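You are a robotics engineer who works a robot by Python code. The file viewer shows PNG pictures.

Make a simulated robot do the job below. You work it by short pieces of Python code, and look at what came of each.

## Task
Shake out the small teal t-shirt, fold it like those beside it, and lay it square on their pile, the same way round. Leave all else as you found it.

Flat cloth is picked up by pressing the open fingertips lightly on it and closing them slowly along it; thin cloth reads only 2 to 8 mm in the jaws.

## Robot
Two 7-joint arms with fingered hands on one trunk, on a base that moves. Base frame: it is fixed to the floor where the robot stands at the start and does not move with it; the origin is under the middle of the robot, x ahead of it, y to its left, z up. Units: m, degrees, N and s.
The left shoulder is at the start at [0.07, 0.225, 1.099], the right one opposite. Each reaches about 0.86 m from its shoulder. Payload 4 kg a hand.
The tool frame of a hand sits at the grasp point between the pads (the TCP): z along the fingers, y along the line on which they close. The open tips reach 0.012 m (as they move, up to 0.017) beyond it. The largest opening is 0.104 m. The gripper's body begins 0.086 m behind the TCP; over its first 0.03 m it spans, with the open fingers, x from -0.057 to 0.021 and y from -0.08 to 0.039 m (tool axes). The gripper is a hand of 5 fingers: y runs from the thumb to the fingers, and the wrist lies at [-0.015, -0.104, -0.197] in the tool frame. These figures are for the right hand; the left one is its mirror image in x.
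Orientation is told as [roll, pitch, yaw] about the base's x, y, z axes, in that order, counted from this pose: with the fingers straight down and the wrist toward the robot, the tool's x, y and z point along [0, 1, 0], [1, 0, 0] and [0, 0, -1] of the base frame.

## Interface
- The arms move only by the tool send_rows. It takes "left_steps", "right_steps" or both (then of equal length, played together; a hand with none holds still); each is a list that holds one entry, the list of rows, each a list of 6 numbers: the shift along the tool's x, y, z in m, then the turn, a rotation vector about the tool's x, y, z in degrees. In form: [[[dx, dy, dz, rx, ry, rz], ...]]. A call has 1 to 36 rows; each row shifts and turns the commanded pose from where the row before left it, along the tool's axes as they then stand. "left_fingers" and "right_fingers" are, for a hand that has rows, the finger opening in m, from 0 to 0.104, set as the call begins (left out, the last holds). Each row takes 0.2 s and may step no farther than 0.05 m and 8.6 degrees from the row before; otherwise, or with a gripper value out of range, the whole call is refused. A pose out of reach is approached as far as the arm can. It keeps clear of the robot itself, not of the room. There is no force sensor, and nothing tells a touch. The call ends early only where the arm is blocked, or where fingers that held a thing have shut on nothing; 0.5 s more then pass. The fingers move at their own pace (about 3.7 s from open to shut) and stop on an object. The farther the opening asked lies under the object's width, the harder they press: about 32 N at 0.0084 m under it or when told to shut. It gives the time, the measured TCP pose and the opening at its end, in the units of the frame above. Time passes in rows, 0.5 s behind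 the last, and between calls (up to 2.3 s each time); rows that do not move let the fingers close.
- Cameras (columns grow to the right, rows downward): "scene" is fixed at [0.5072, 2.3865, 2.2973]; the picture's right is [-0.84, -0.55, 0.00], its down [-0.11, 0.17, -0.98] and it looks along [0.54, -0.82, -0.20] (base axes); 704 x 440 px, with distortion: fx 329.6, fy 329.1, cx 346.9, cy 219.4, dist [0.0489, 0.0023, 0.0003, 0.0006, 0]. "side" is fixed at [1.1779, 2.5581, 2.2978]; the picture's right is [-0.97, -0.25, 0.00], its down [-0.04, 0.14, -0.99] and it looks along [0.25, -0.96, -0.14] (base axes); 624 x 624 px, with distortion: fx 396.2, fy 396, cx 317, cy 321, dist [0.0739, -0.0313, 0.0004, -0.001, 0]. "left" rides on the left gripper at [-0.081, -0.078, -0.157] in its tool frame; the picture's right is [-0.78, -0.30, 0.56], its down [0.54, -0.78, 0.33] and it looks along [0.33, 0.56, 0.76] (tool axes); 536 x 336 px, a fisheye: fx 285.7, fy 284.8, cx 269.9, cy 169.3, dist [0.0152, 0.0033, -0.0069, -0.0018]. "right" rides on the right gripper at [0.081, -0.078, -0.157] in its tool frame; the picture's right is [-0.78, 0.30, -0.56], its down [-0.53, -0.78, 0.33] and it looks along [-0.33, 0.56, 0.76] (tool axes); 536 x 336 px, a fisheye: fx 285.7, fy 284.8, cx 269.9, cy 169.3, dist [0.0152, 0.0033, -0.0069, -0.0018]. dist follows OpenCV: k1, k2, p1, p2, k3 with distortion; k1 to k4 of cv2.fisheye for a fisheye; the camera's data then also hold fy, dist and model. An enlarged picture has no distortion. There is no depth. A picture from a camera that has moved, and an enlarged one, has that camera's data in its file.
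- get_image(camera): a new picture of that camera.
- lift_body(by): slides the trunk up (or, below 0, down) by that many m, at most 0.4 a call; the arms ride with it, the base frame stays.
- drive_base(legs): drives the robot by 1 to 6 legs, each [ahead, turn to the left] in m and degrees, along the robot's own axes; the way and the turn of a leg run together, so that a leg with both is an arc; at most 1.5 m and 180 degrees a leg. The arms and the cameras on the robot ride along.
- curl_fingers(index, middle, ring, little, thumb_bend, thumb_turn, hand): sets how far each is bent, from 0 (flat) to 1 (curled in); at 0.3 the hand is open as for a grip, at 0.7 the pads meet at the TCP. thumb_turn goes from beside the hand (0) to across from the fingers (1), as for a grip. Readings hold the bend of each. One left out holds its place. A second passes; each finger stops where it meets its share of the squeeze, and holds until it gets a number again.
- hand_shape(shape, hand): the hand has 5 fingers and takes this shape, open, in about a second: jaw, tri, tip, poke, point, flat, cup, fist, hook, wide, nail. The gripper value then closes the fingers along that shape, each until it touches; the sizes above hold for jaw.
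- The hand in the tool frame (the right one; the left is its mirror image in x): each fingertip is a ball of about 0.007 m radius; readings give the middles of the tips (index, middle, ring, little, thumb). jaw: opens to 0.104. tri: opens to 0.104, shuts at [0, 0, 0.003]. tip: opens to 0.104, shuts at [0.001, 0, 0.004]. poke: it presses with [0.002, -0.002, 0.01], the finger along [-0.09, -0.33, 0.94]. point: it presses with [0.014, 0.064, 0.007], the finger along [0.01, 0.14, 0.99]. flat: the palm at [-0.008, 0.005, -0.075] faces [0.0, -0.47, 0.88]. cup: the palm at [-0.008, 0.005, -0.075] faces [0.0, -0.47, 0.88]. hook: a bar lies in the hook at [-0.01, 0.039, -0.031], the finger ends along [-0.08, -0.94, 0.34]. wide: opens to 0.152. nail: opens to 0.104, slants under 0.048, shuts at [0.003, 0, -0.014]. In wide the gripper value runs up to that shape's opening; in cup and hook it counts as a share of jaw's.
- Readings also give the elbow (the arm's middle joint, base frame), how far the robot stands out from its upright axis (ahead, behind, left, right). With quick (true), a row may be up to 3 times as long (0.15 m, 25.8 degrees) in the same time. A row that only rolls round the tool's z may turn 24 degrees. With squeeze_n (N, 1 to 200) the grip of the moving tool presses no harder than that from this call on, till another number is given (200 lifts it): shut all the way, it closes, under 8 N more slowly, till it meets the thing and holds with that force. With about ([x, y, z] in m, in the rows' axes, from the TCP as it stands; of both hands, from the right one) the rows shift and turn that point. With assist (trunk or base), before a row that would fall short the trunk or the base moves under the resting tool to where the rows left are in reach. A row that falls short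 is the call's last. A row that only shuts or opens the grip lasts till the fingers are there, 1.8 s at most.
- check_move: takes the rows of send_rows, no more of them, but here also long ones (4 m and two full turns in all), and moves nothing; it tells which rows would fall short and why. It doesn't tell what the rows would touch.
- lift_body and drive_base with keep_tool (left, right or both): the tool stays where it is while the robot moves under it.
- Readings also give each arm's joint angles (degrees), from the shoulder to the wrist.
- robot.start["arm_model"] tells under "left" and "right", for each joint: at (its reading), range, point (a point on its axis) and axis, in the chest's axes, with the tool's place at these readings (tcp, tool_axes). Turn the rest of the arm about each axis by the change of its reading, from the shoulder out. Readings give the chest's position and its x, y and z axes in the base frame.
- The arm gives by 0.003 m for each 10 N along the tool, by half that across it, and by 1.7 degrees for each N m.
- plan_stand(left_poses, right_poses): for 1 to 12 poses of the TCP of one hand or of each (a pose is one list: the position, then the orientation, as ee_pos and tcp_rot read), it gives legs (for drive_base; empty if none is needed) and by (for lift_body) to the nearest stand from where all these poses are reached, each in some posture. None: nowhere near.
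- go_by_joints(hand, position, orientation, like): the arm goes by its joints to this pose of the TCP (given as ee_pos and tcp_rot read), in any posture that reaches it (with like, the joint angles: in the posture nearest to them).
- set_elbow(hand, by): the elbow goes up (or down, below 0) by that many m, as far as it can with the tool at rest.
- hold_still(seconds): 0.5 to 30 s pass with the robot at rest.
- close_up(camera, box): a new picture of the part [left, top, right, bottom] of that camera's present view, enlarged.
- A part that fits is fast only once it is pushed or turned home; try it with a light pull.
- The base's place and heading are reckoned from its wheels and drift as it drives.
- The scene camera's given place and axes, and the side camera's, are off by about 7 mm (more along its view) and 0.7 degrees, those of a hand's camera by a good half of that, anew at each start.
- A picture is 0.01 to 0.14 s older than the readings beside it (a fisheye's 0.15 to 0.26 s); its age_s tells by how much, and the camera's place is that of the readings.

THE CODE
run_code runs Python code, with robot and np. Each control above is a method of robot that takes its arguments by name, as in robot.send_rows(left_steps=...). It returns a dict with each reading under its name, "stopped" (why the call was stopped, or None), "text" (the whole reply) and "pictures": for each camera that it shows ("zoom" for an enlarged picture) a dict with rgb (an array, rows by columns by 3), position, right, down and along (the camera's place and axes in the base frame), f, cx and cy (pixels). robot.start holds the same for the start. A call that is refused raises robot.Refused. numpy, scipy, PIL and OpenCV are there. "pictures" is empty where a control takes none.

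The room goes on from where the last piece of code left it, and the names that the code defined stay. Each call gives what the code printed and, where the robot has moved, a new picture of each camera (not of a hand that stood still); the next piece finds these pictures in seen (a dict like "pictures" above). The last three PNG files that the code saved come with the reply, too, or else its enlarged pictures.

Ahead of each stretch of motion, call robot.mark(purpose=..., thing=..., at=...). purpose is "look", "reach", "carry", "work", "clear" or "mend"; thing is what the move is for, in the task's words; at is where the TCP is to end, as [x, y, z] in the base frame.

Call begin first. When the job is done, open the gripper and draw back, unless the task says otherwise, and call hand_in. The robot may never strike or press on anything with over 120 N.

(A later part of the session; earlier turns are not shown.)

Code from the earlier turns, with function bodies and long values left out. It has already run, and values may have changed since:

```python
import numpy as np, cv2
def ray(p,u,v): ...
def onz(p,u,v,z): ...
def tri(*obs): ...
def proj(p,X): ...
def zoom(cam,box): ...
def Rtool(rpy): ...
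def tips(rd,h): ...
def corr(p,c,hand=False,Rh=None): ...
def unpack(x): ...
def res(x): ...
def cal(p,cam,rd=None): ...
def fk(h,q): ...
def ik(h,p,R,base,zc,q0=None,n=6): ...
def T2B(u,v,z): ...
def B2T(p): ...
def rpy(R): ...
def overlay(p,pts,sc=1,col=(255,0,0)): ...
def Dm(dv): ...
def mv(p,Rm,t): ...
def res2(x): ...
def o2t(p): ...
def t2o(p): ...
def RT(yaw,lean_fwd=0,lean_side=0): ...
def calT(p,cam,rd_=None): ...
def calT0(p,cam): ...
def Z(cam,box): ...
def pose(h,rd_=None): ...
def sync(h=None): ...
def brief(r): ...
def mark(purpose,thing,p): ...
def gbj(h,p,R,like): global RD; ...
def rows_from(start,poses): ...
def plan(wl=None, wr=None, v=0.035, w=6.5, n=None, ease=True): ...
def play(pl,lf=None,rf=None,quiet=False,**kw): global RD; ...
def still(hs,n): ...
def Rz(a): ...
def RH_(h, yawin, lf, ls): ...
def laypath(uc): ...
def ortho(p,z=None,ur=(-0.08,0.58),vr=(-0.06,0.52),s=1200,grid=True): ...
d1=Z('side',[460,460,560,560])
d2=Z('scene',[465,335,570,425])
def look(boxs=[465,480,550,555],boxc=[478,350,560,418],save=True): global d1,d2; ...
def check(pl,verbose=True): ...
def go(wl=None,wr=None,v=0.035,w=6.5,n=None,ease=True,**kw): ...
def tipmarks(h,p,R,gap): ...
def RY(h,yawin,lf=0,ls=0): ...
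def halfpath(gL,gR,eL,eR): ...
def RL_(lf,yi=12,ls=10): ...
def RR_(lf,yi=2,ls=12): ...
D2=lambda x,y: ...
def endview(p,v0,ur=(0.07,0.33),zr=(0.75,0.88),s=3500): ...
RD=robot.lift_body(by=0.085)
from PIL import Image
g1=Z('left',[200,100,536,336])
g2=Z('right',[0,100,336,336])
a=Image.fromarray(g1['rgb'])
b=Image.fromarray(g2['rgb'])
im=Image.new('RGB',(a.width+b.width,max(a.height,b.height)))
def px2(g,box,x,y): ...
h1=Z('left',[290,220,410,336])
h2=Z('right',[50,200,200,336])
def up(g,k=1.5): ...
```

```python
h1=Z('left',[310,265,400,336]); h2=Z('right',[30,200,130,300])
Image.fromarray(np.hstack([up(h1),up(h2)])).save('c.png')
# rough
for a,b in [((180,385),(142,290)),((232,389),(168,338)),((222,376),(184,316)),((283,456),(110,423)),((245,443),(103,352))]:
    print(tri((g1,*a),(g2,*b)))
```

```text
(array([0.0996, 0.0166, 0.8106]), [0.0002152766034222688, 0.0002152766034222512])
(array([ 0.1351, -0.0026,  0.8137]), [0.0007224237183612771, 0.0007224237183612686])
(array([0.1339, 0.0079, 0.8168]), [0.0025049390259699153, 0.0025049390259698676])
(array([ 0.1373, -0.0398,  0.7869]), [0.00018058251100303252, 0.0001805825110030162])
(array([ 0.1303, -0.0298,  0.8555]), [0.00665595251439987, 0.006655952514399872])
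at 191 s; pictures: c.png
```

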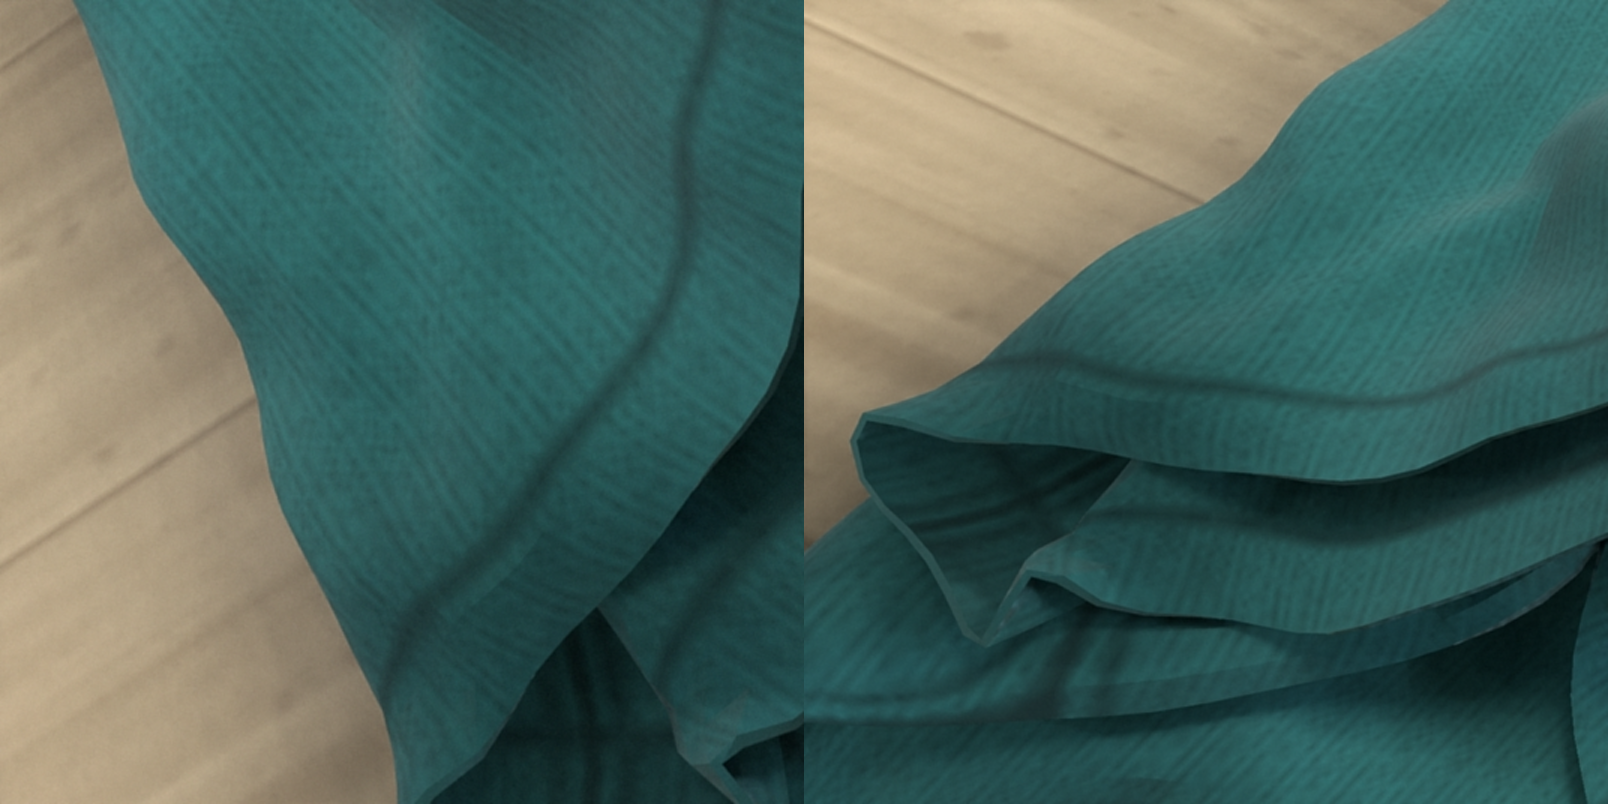

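```python
for a,b in [((402,803),(862,415)),((700,760),(1030,565)),((735,738),(1060,572)),((775,385),(1350,482)),((540,672),(1040,445))]:
    print(tri((h1,a[0]/1.5,a[1]/1.5),(h2,(b[0]-804)/1.5,b[1]/1.5)))
# fixed cams for the corner
d1z=Z('side',[480,485,510,515]); d2z=Z('scene',[505,350,545,375])
Image.fromarray(np.hstack([d1z['rgb'],cv2.resize(d2z['rgb'],(994,624),interpolation=cv2.INTER_CUBIC)])).save('b.png'); print(d2z['rgb'].shape)
print(RD['text'])
```

```text
(array([0.1032, 0.0149, 0.8261]), [0.00010254120500925463, 0.00010254120500928298])
(array([0.1332, 0.0078, 0.8153]), [0.0005125322590931367, 0.0005125322590931559])
(array([0.1381, 0.0074, 0.818 ]), [0.000810707883387008, 0.0008107078833869957])
(array([0.165 , 0.0301, 0.8271]), [0.0007937591846975041, 0.0007937591846975194])
(array([0.124 , 0.0197, 0.8243]), [0.0006749153898966673, 0.0006749153898966875])
(442, 704, 3)
clock: 188.7
left_ee_pos: [0.6106, -0.0102, 0.9678]
left_tcp_rot: [-4.2, -20.9, 85.3]
left_finger_gap: 0.0
left_shape: jaw
left_bend: [0.71, 0.71, 0.71, 0.71, 0.7, 1.0]
left_fingertips: [[-0.0064, 0.0013, 0.0037], [0.0121, 0.0038, 0.004], [0.0287, 0.0031, -0.0005], [0.0426, 0.0052, -0.0118], [0.0017, 0.007, -0.001]]
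left_joint angles: [-4.1, 39.0, -61.5, 134.2, -35.8, -64.5, 67.7]
left_elbow: [0.294, -0.32, 1.096]
right_ee_pos: [0.7359, 0.01, 0.9472]
right_tcp_rot: [9.3, -20.5, 97.6]
right_finger_gap: 0.0
right_shape: jaw
right_bend: [0.69, 0.71, 0.72, 0.72, 0.71, 1.0]
right_fingertips: [[0.007, 0.0037, 0.005], [-0.0119, -0.0003, 0.0041], [-0.0278, -0.0003, 0.0], [-0.0422, 0.002, -0.0115], [-0.0007, -0.0079, 0.0032]]
right_joint angles: [5.4, 37.2, -73.3, 128.5, -39.9, -73.0, 84.7]
right_elbow: [1.112, -0.186, 1.09]
left joints allow a turn about the tool's z of: [120.0, -90.0]
right joints allow a turn about the tool's z of: [90.0, -120.0]
trunk travel left (down, up): [-0.858, 0.082]
robot x, y, heading: [0.7171, -0.3346, 96.5]
stands out: [0.37, 0.27, 0.49, 0.48]
chest position: [0.7171, -0.3335, 1.3629]
chest axes: [[-0.1126, 0.9936, 0.0001], [-0.9936, -0.1126, 0.0], [0.0, -0.0001, 1.0]]
at 191 s; pictures: b.png
```

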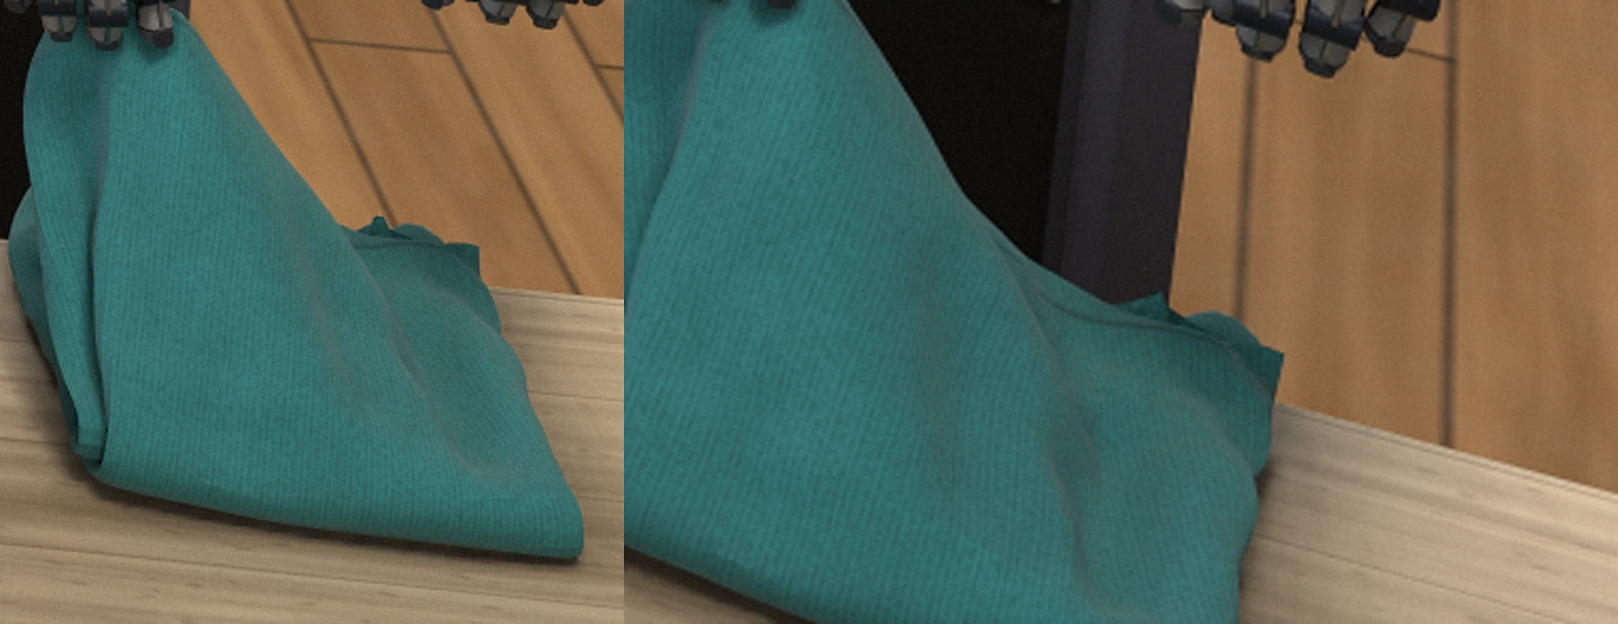

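```python
h1=Z('left',[320,316,450,336]); h2=Z('right',[10,250,130,300])
Image.fromarray(np.hstack([up(h1),up(h2)])).save('c.png'); print(h1['rgb'].shape,h2['rgb'].shape)
```

```text
(536, 536, 3) (536, 536, 3)
at 191 s; pictures: c.png
```

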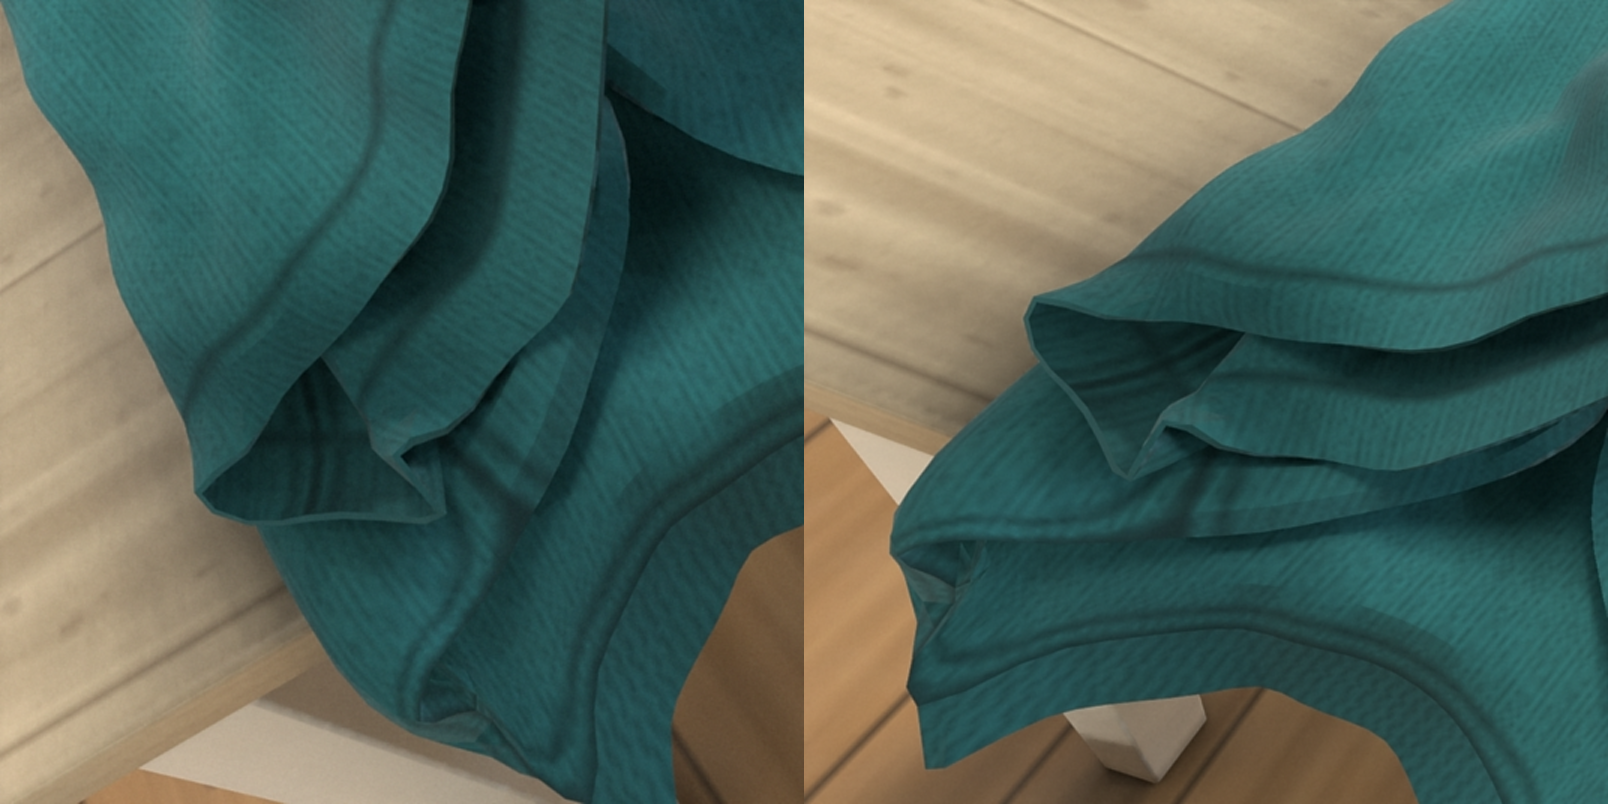

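```python
for nm,a,b in [('corner',(200,492),(1030,300)),('tip',(440,517),(1130,476)),('back',(392,455),(1163,412)),('seamX',(505,505),(1190,510)),('sleeve edge',(535,510),(1185,536)),('shoulder',(420,718),(893,553)),('sh2',(478,712),(955,588)),('seam in',(315,440),(1150,368)),('mid',(240,520),(1040,355))]:
    X,e=tri((h1,a[0]/1.5,a[1]/1.5),(h2,(b[0]-804)/1.5,b[1]/1.5)); print(nm,X.round(4),np.round(e[0],4))
```

```text
corner [0.1016 0.0151 0.8221] 0.0006
tip [ 0.1343 -0.0009  0.8077] 0.0007
back [0.1347 0.0059 0.8225] 0.0012
seamX [0.143  0.0006 0.7902] 0.001
sleeve edge [ 0.1479 -0.0047  0.8004] 0.0006
shoulder [ 0.1143 -0.0206  0.8071] 0.0005
sh2 [ 0.1195 -0.0197  0.7867] 0.0006
seam in [0.1228 0.0156 0.811 ] 0.0
mid [0.0996 0.0157 0.7948] 0.0005
at 191 s; pictures: none, as the robot has not moved
```

```python
mark('mend','small teal t-shirt',[0.129,0.017,0.823])
R=RL_(6,8,8)
pl=plan([((0.129,0.022,0.885),RL_(9,8,8)),((0.129,0.017,0.823),R)],None,v=0.022)
print(len(pl['left']))
if check(pl):
    play(pl,lf=0.044)
    h1=Z('left',[200,100,420,300]); h2=Z('right',[0,170,200,336])
    Image.fromarray(np.hstack([up(h1),up(h2)])).save('c.png')
```

```text
9
check 9 every row is in reach
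t=193.6 stopped=None 
 left p=[0.1285 0.017  0.8227] rpy=[-6.9 -7.1 82.2] gap=0.0446 q=[ -8.  35. -63. 114. -34. -54.  78.] err=[-0.0005  0.     -0.0003]
 right p=[0.2554 0.0774 0.9469] rpy=[  9.3 -20.5  91.9] gap=0.0000 q=[  5.  37. -73. 128. -40. -73.  85.] err=[ 0.0014 -0.0006  0.0009] 
 chest z 1.3627 [] {"left joints allow a turn about the tool's z of": [110.0, -90.0]}
at 194 s; pictures: scene, left, side, c.png
```

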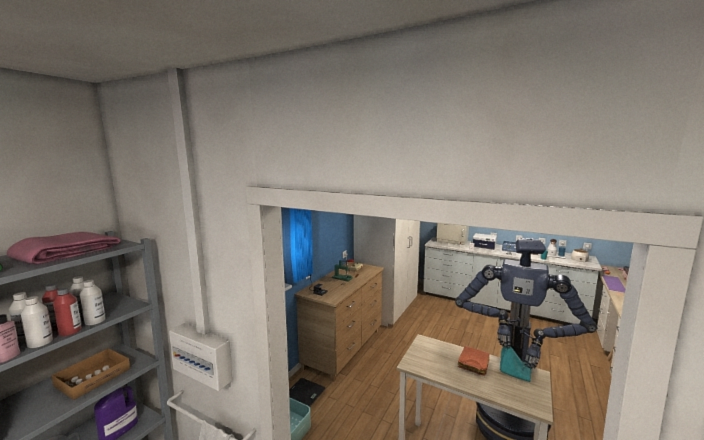

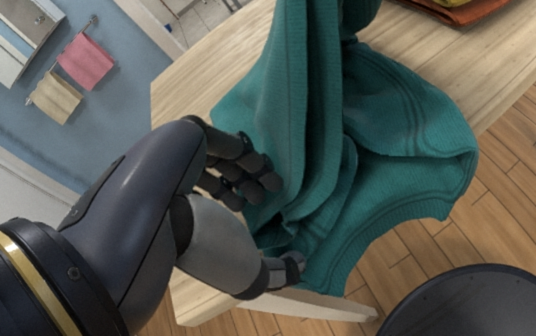

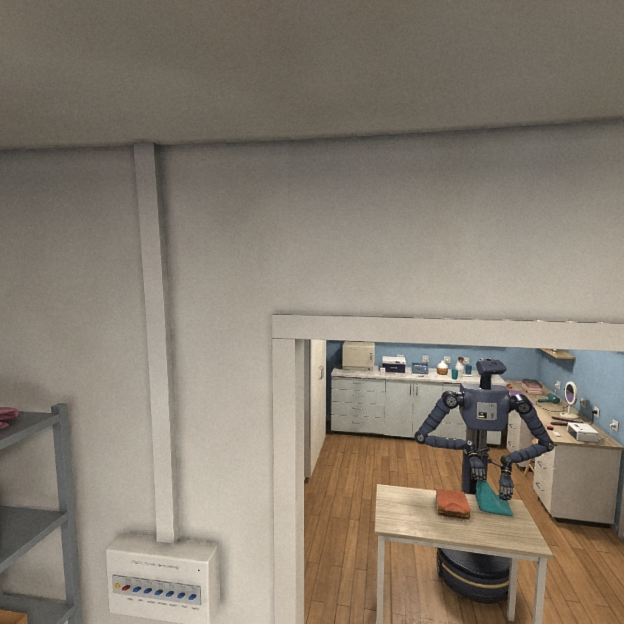

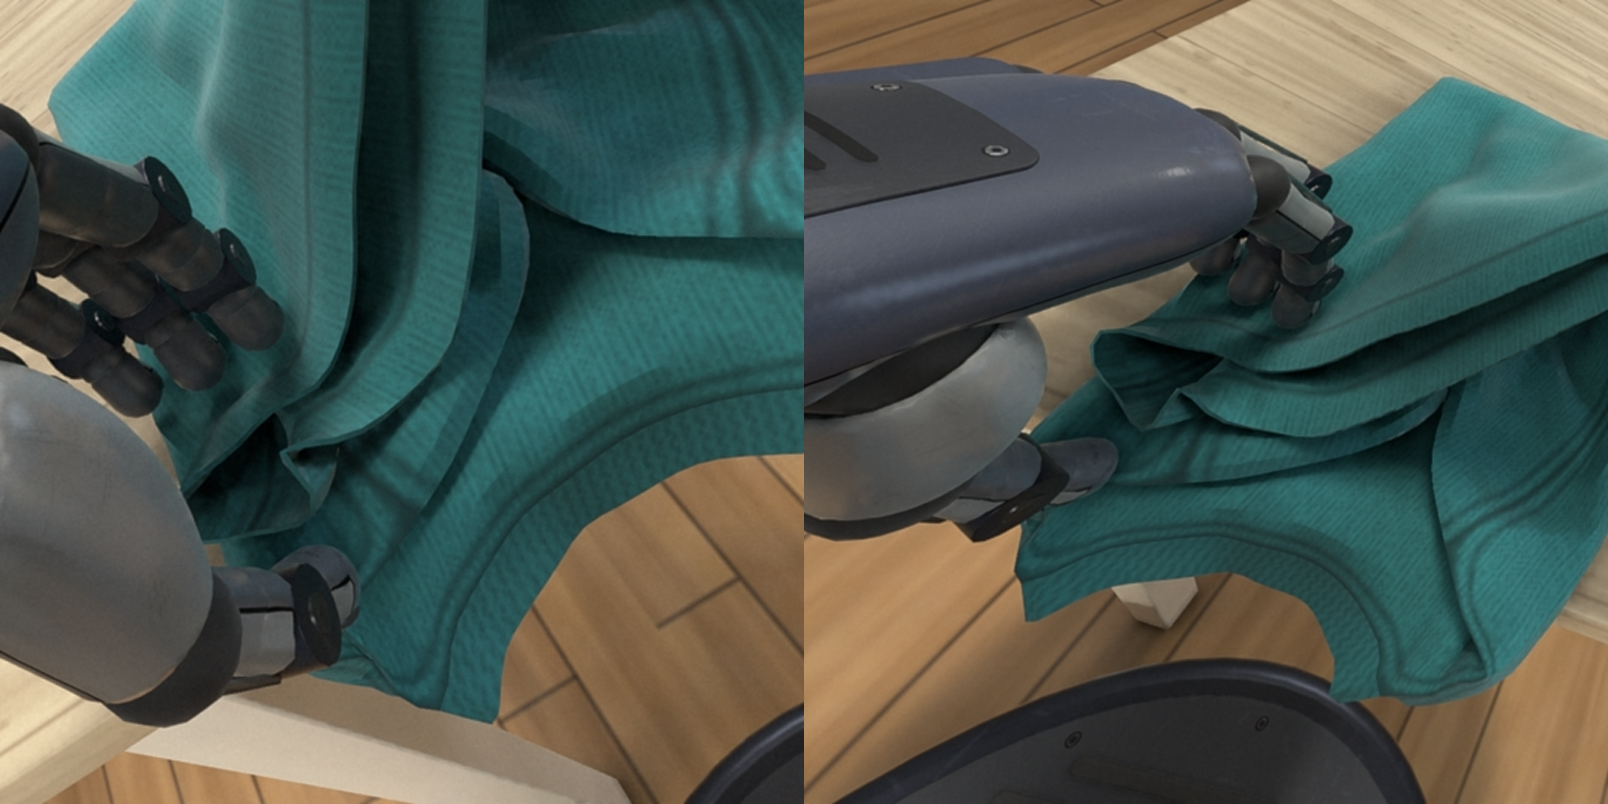

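```python
p,Rm=pose('left'); print((p+ (Rm@np.array(RD['left_fingertips']).T).T).round(4))
mark('work','small teal t-shirt',[0.131,0.038,0.8225])
pl=plan([((0.131,0.038,0.8225),RL_(6,8,8))],None,n=8,ease=False)
pl['left']+= [pl['left'][-1]]*2
play(pl,lf=0.0)
h1=Z('left',[200,100,420,300]); h2=Z('right',[0,170,200,336])
Image.fromarray(np.hstack([up(h1),up(h2)])).save('c.png')
```

```text
[[ 0.1389  0.0453  0.8231]
 [ 0.1222  0.047   0.8213]
 [ 0.1047  0.0508  0.8225]
 [ 0.0892  0.0527  0.8339]
 [ 0.1256 -0.0113  0.8163]]
t=195.8 stopped=None 
 left p=[0.1303 0.0379 0.8227] rpy=[-6.9 -7.  82.2] gap=0.0000 q=[ -5.  34. -63. 112. -30. -54.  76.] err=[-0.0007 -0.0001  0.0002]
 right p=[0.2555 0.0774 0.9468] rpy=[  9.3 -20.5  91.9] gap=0.0000 q=[  5.  37. -73. 128. -40. -73.  85.] err=[ 0.0015 -0.0006  0.0008] 
 chest z 1.3627 [] {"left joints allow a turn about the tool's z of": [110.0, -90.0]}
at 196 s; pictures: scene, left, side, c.png
```

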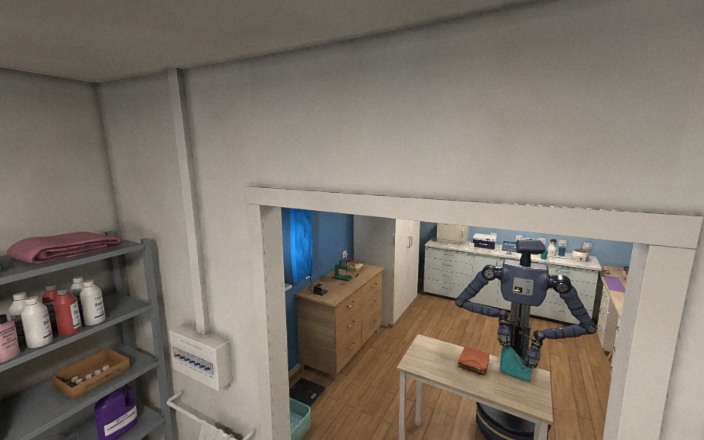

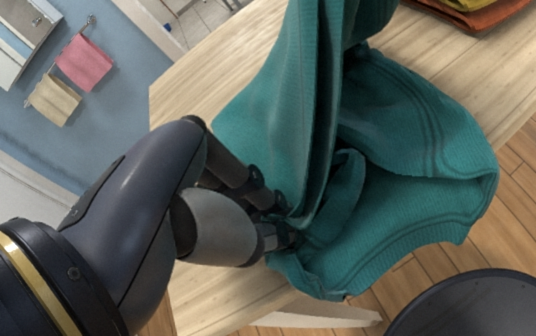

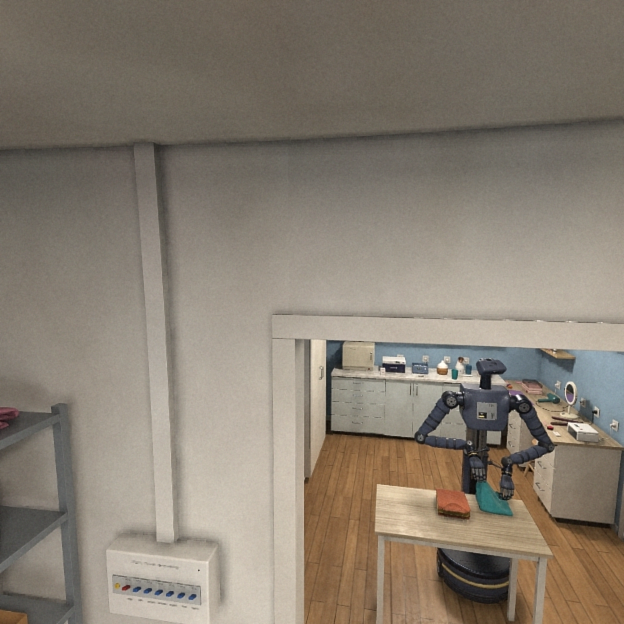

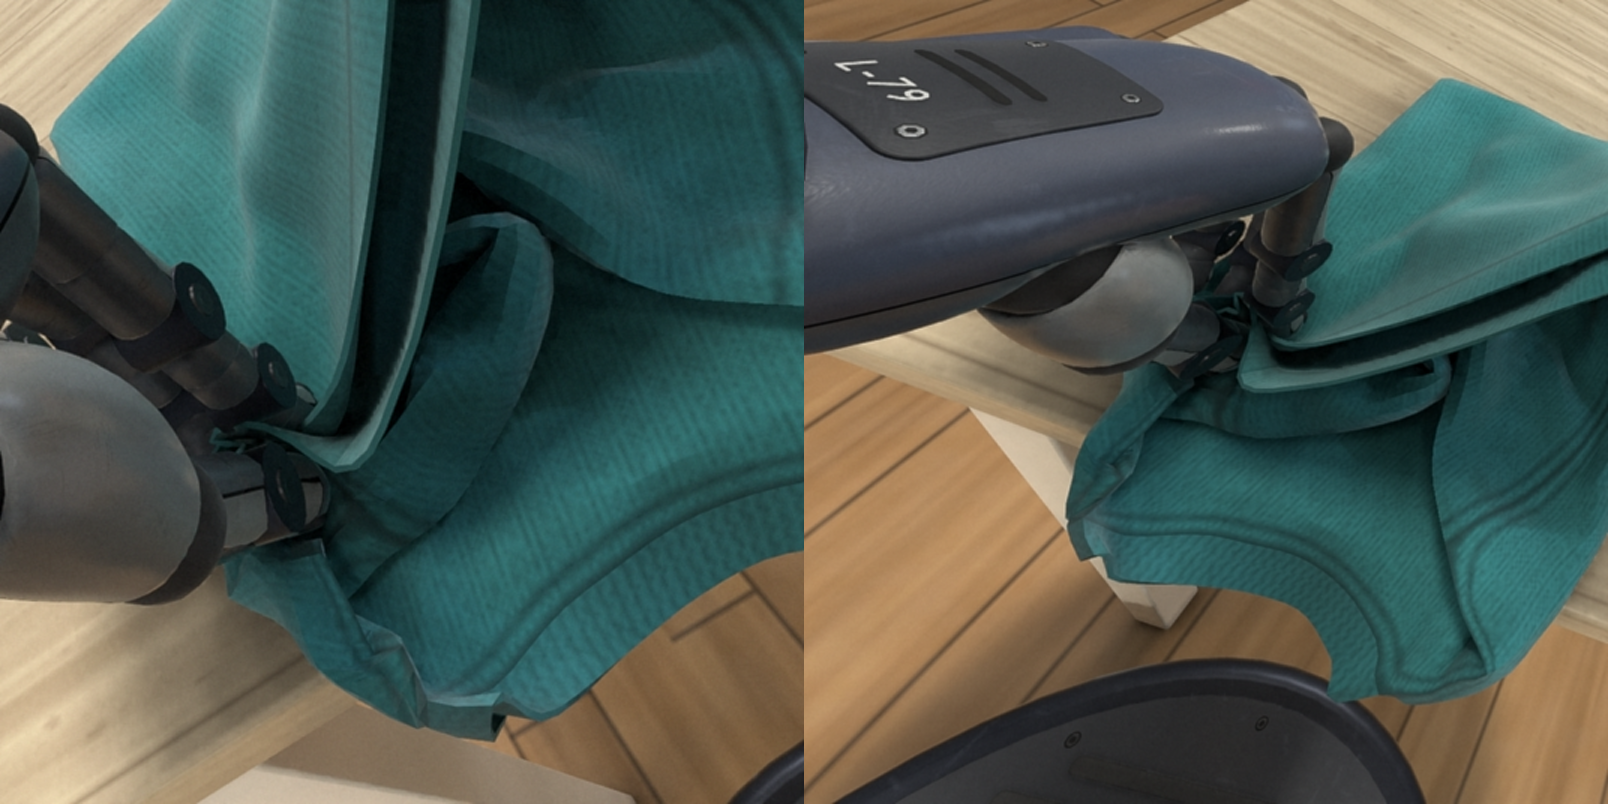

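```python
mark('work','small teal t-shirt',[0.131,0.045,0.862])
go([((0.131,0.043,0.862),RL_(10,9,8))],None,v=0.012)
h1=Z('left',[220,130,440,336]); h2=Z('right',[0,170,200,336])
Image.fromarray(np.hstack([up(h1),up(h2)])).save('c.png')
```

```text
t=197.1 stopped=None 
 left p=[0.1311 0.0424 0.8618] rpy=[ -6.4 -11.1  81.2] gap=0.0000 q=[ -6.  36. -63. 119. -33. -57.  75.] err=[ 0.0001 -0.0006 -0.0002]
 right p=[0.2555 0.0774 0.9468] rpy=[  9.3 -20.5  91.9] gap=0.0000 q=[  5.  37. -73. 128. -40. -73.  85.] err=[ 0.0015 -0.0006  0.0008] 
 chest z 1.3633 [] {"left joints allow a turn about the tool's z of": [110.0, -90.0]}
at 197 s; pictures: scene, left, side, c.png
```

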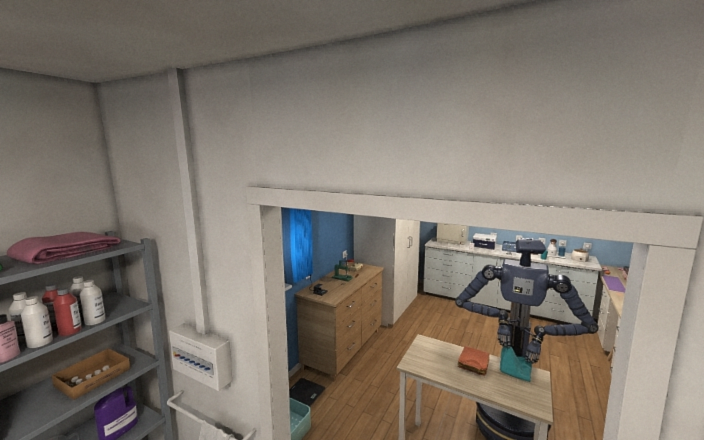

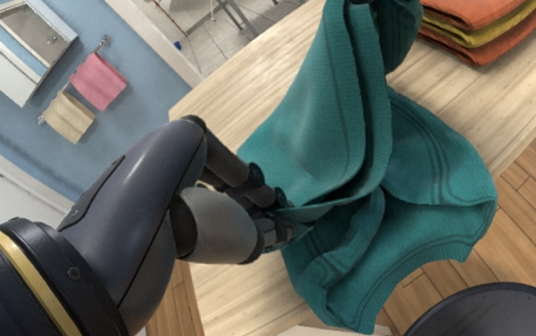

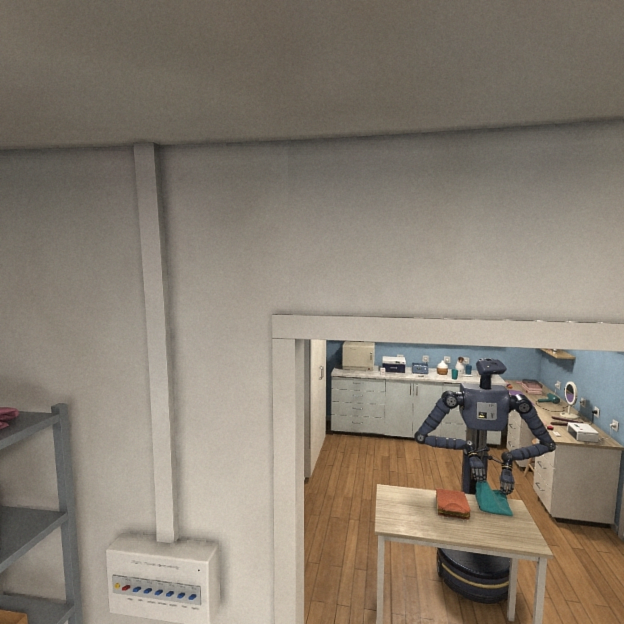

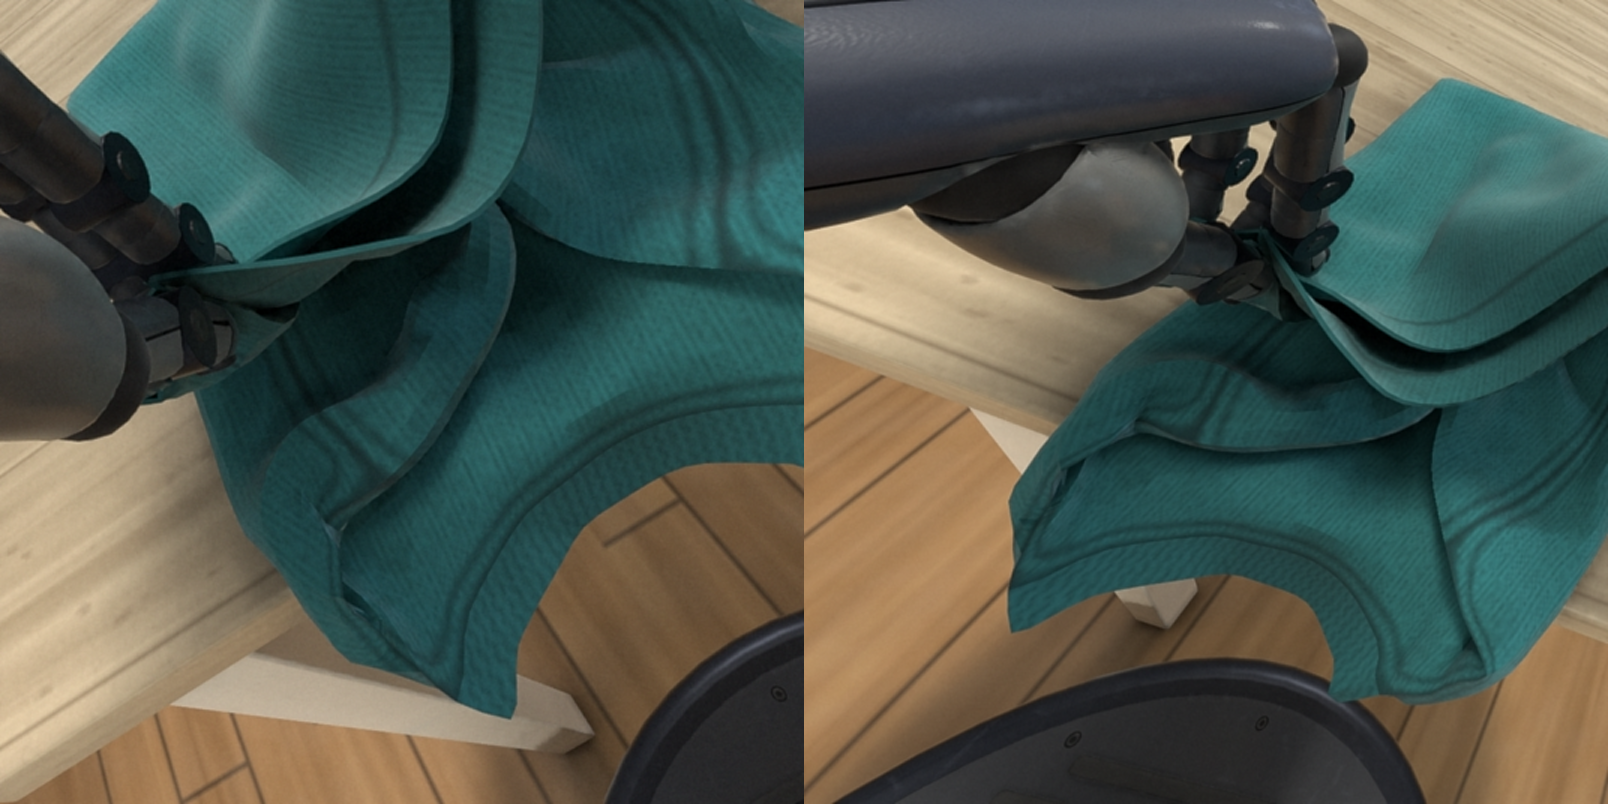

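```python
mark('work','small teal t-shirt',[0.129,0.072,0.965])
go([((0.130,0.066,0.92),RL_(15,10,8)),((0.129,0.072,0.965),RL_(20,10,8))],[((0.254,0.075,0.952),RR_(20,2,10)),((0.254,0.070,0.962),RR_(20,2,10))],v=0.018)
look([465,460,540,535],[485,335,560,395])
g1=Z('left',[200,100,536,336]); g2=Z('right',[0,100,336,336])
Image.fromarray(np.hstack([up(g1),up(g2)])).save('c.png')
```

```text
t=199.2 stopped=None 
 left p=[0.1282 0.0714 0.9647] rpy=[ -4.1 -20.9  79.7] gap=0.0000 q=[ -4.  39. -62. 134. -36. -64.  68.] err=[-0.0008 -0.0006 -0.0003]
 right p=[0.2553 0.0701 0.9625] rpy=[  9.3 -20.5  91.9] gap=0.0000 q=[  5.  37. -73. 132. -40. -75.  83.] err=[0.0013 0.0001 0.0005] 
 chest z 1.3631 [] {"left joints allow a turn about the tool's z of": [120.0, -90.0], "right joints allow a turn about the tool's z of": [90.0, -120.0]}
at 201 s; pictures: scene, right, left, side, a.png, b.png, c.png
```

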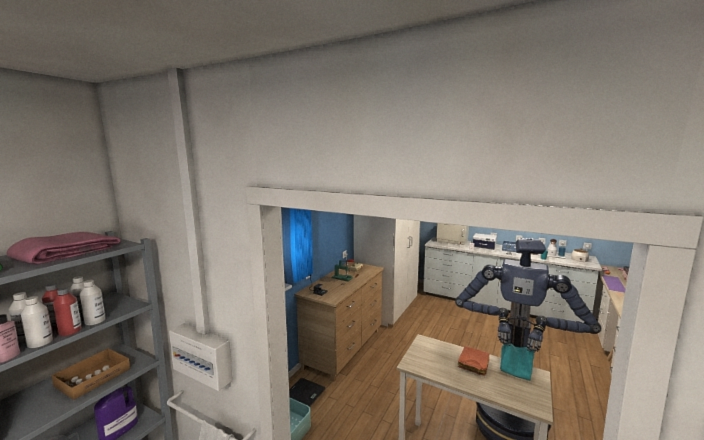

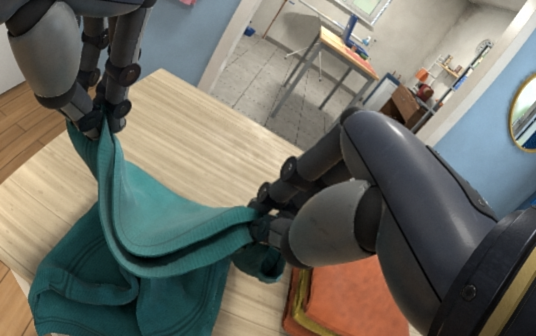

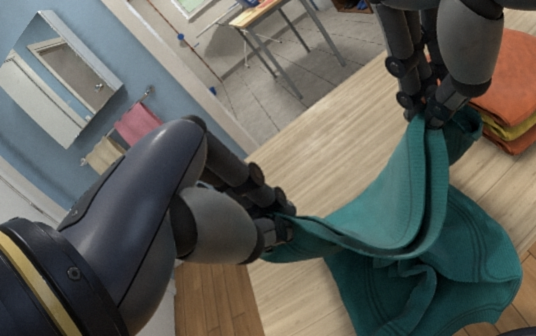

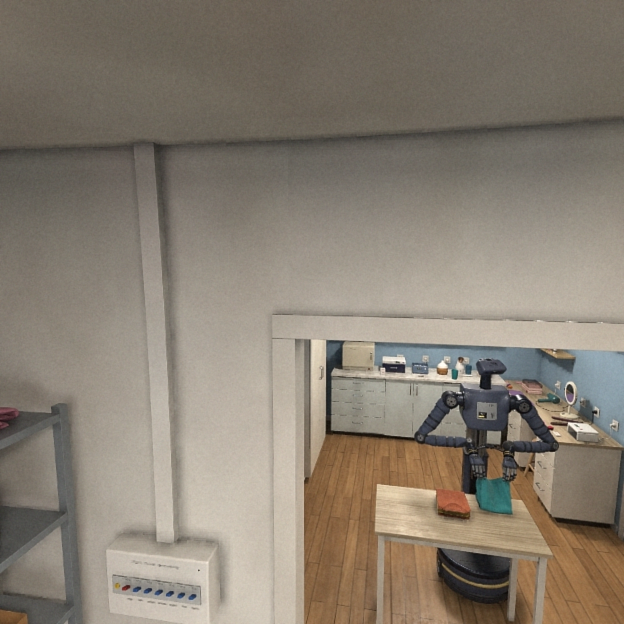

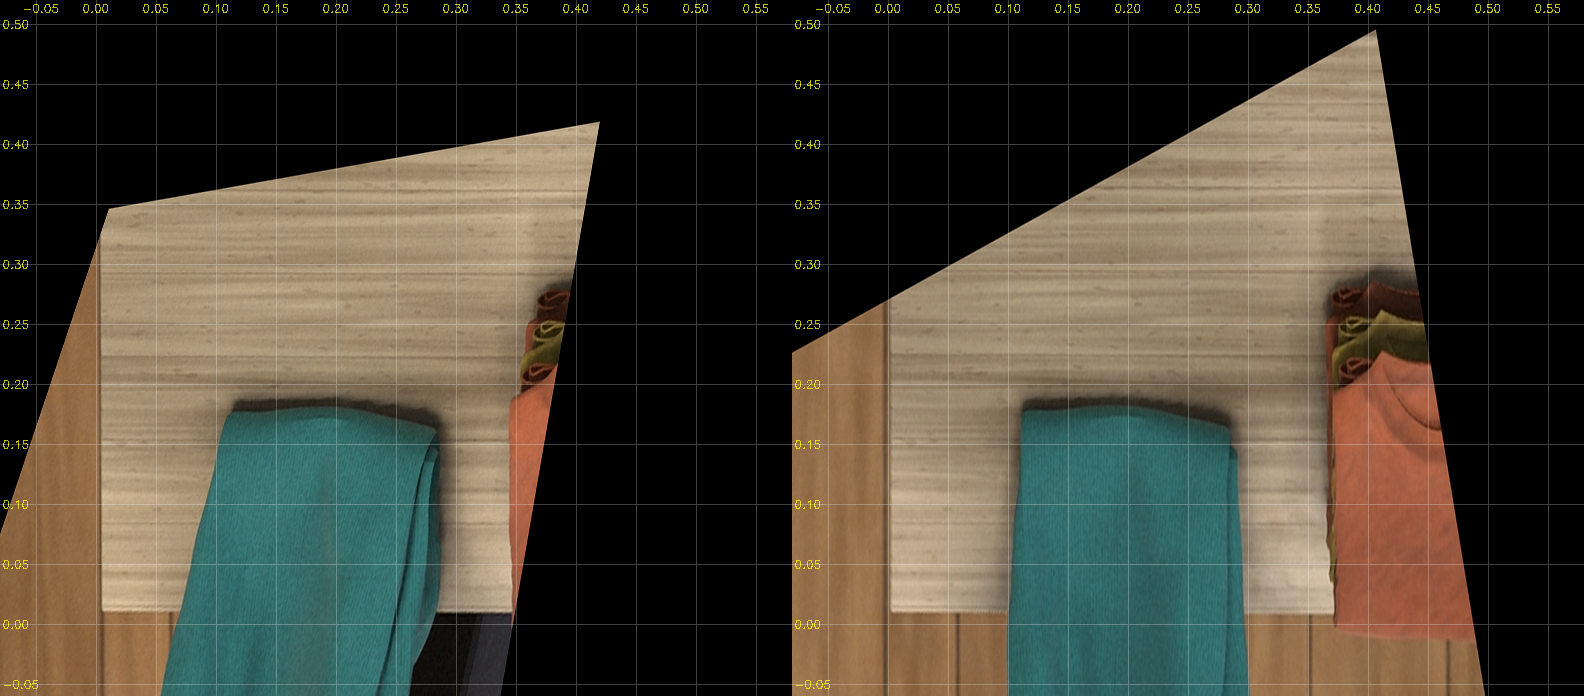

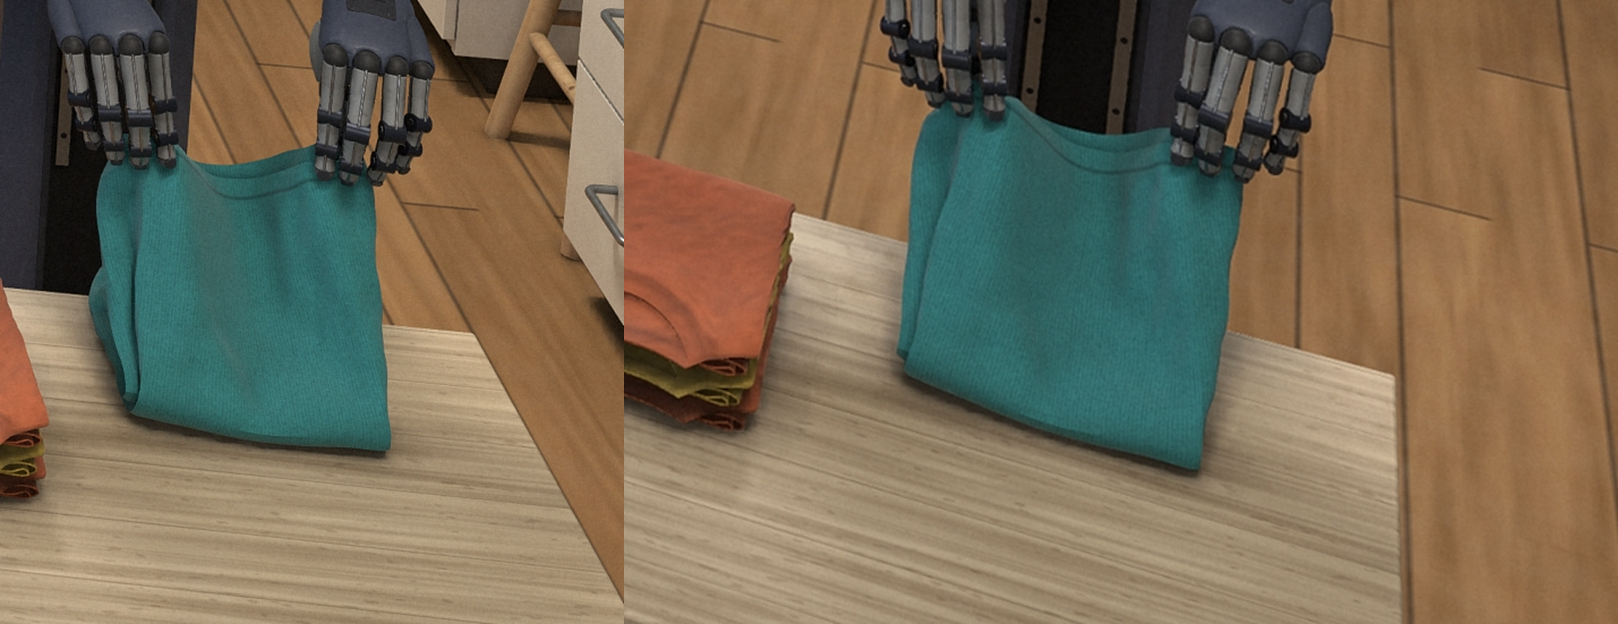

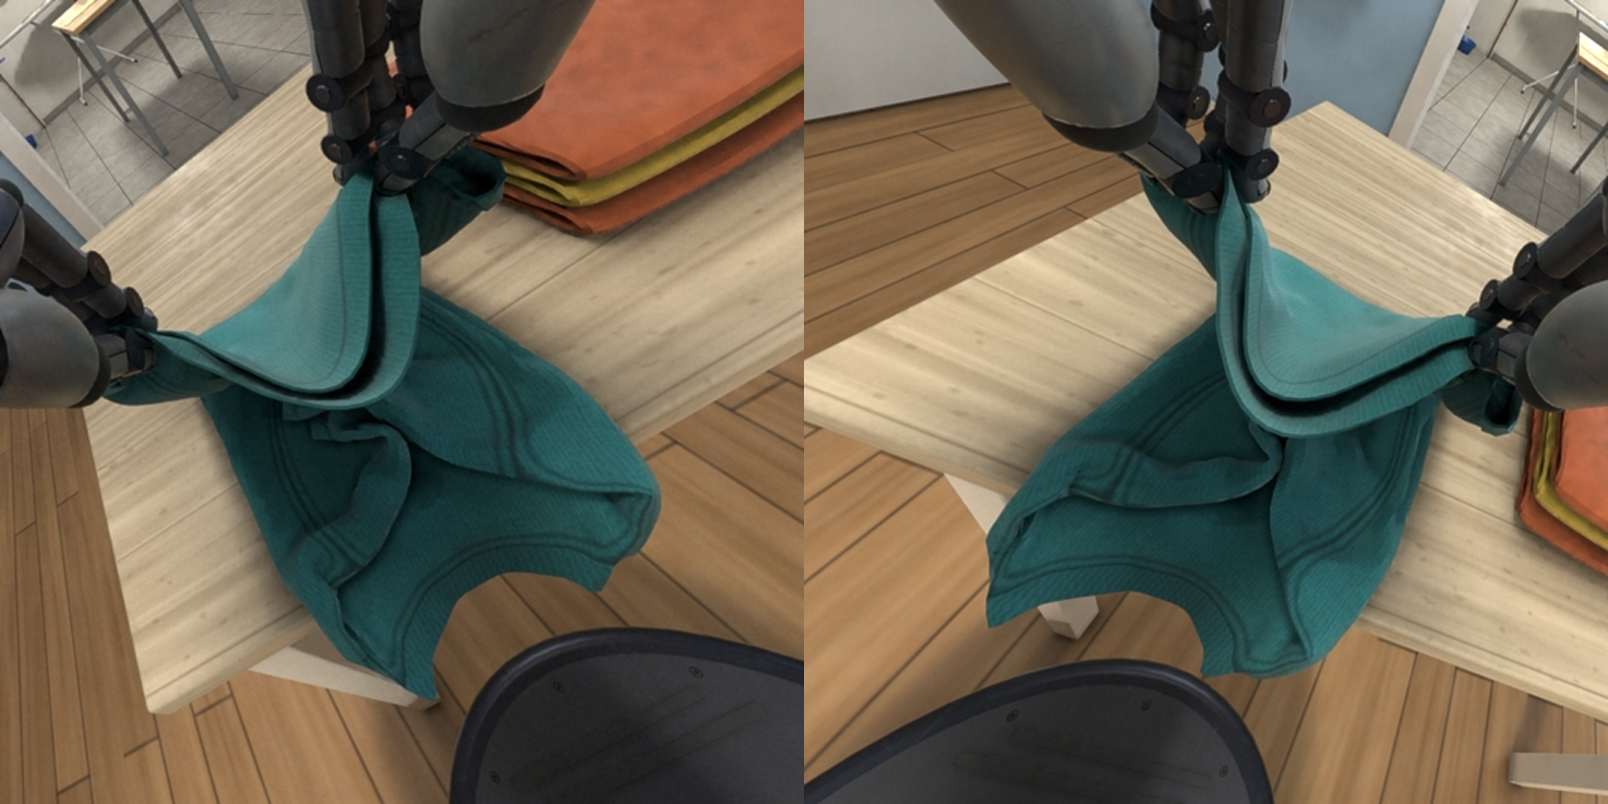

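```python
def S(x,y): return (d1,x,y)
def C(x,y): return (d2,(x-624)/1.412,y/1.412)
def G1(x,y): return (g1,x/1.5,y/1.5)
def G2(x,y): return (g2,(x-804)/1.5,y/1.5)
def T(nm,*o):
    X,e=tri(*o); print(nm,X.round(4),np.round(max(e),4)); return X
T('fold L',S(389,449),C(1198,468)); T('fold R',S(133,413),C(905,372))
T('neck L',G1(436,698),G2(988,626)); T('neck R',G1(600,591),G2(1203,676))
T('sh R',G1(655,492),G2(1310,655)); T('shL',G1(335,615),G2(988,535))
T('hem mid',G1(385,395),G2(1280,432))
print(onz(*S(389,449),0.80),onz(*S(133,413),0.80))
```

```text
fold L [0.1117 0.182  0.8081] 0.0003
fold R [0.2831 0.1679 0.8071] 0.0002
neck L [ 0.1397 -0.0442  0.8004] 0.0006
neck R [ 0.2247 -0.0372  0.7713] 0.0003
sh R [ 0.2632 -0.0245  0.8085] 0.0011
shL [ 0.1338 -0.0255  0.8675] 0.0043
hem mid [0.1999 0.0193 0.9046] 0.0012
[0.1075 0.1687 0.8   ] [0.2802 0.1562 0.8   ]
at 201 s; pictures: none, as the robot has not moved
```

```python
mark('work','small teal t-shirt',[0.126,-0.022,0.84])
wl=[((0.128,0.028,0.951),RL_(30,10,8)),((0.127,-0.010,0.897),RL_(42,12,10)),((0.126,-0.022,0.842),RL_(52,12,10))]
wr=[((0.255,0.034,0.941),RR_(30,2,10)),((0.256,0.000,0.890),RR_(42,2,12)),((0.256,-0.013,0.842),RR_(52,2,12))]
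pl=plan(wl,wr,v=0.018); print(len(pl['left']))
if check(pl):
    play(pl)
    look([465,470,535,535],[485,345,550,397])
    g1=Z('left',[200,100,536,336]); g2=Z('right',[0,100,336,336])
    Image.fromarray(np.hstack([up(g1),up(g2)])).save('c.png')
```

```text
11
check 11 every row is in reach
t=203.1 stopped=None 
 left p=[ 0.1263 -0.0225  0.8418] rpy=[  5.6 -52.4  70.4] gap=0.0000 q=[ -14.   32.  -75.   87. -112.  -71.  125.] err=[ 0.0003 -0.0005 -0.0002]
 right p=[ 0.2563 -0.0131  0.8427] rpy=[  9.1 -52.4  93.3] gap=0.0000 q=[  -6.   28.  -87.   85. -101.  -82.  129.] err=[ 0.0003 -0.0001  0.0007] 
 chest z 1.3629 [] {"left joints allow a turn about the tool's z of": [80.0, -90.0], "right joints allow a turn about the tool's z of": [80.0, -90.0]}
at 205 s; pictures: scene, right, left, side, a.png, b.png, c.png
```

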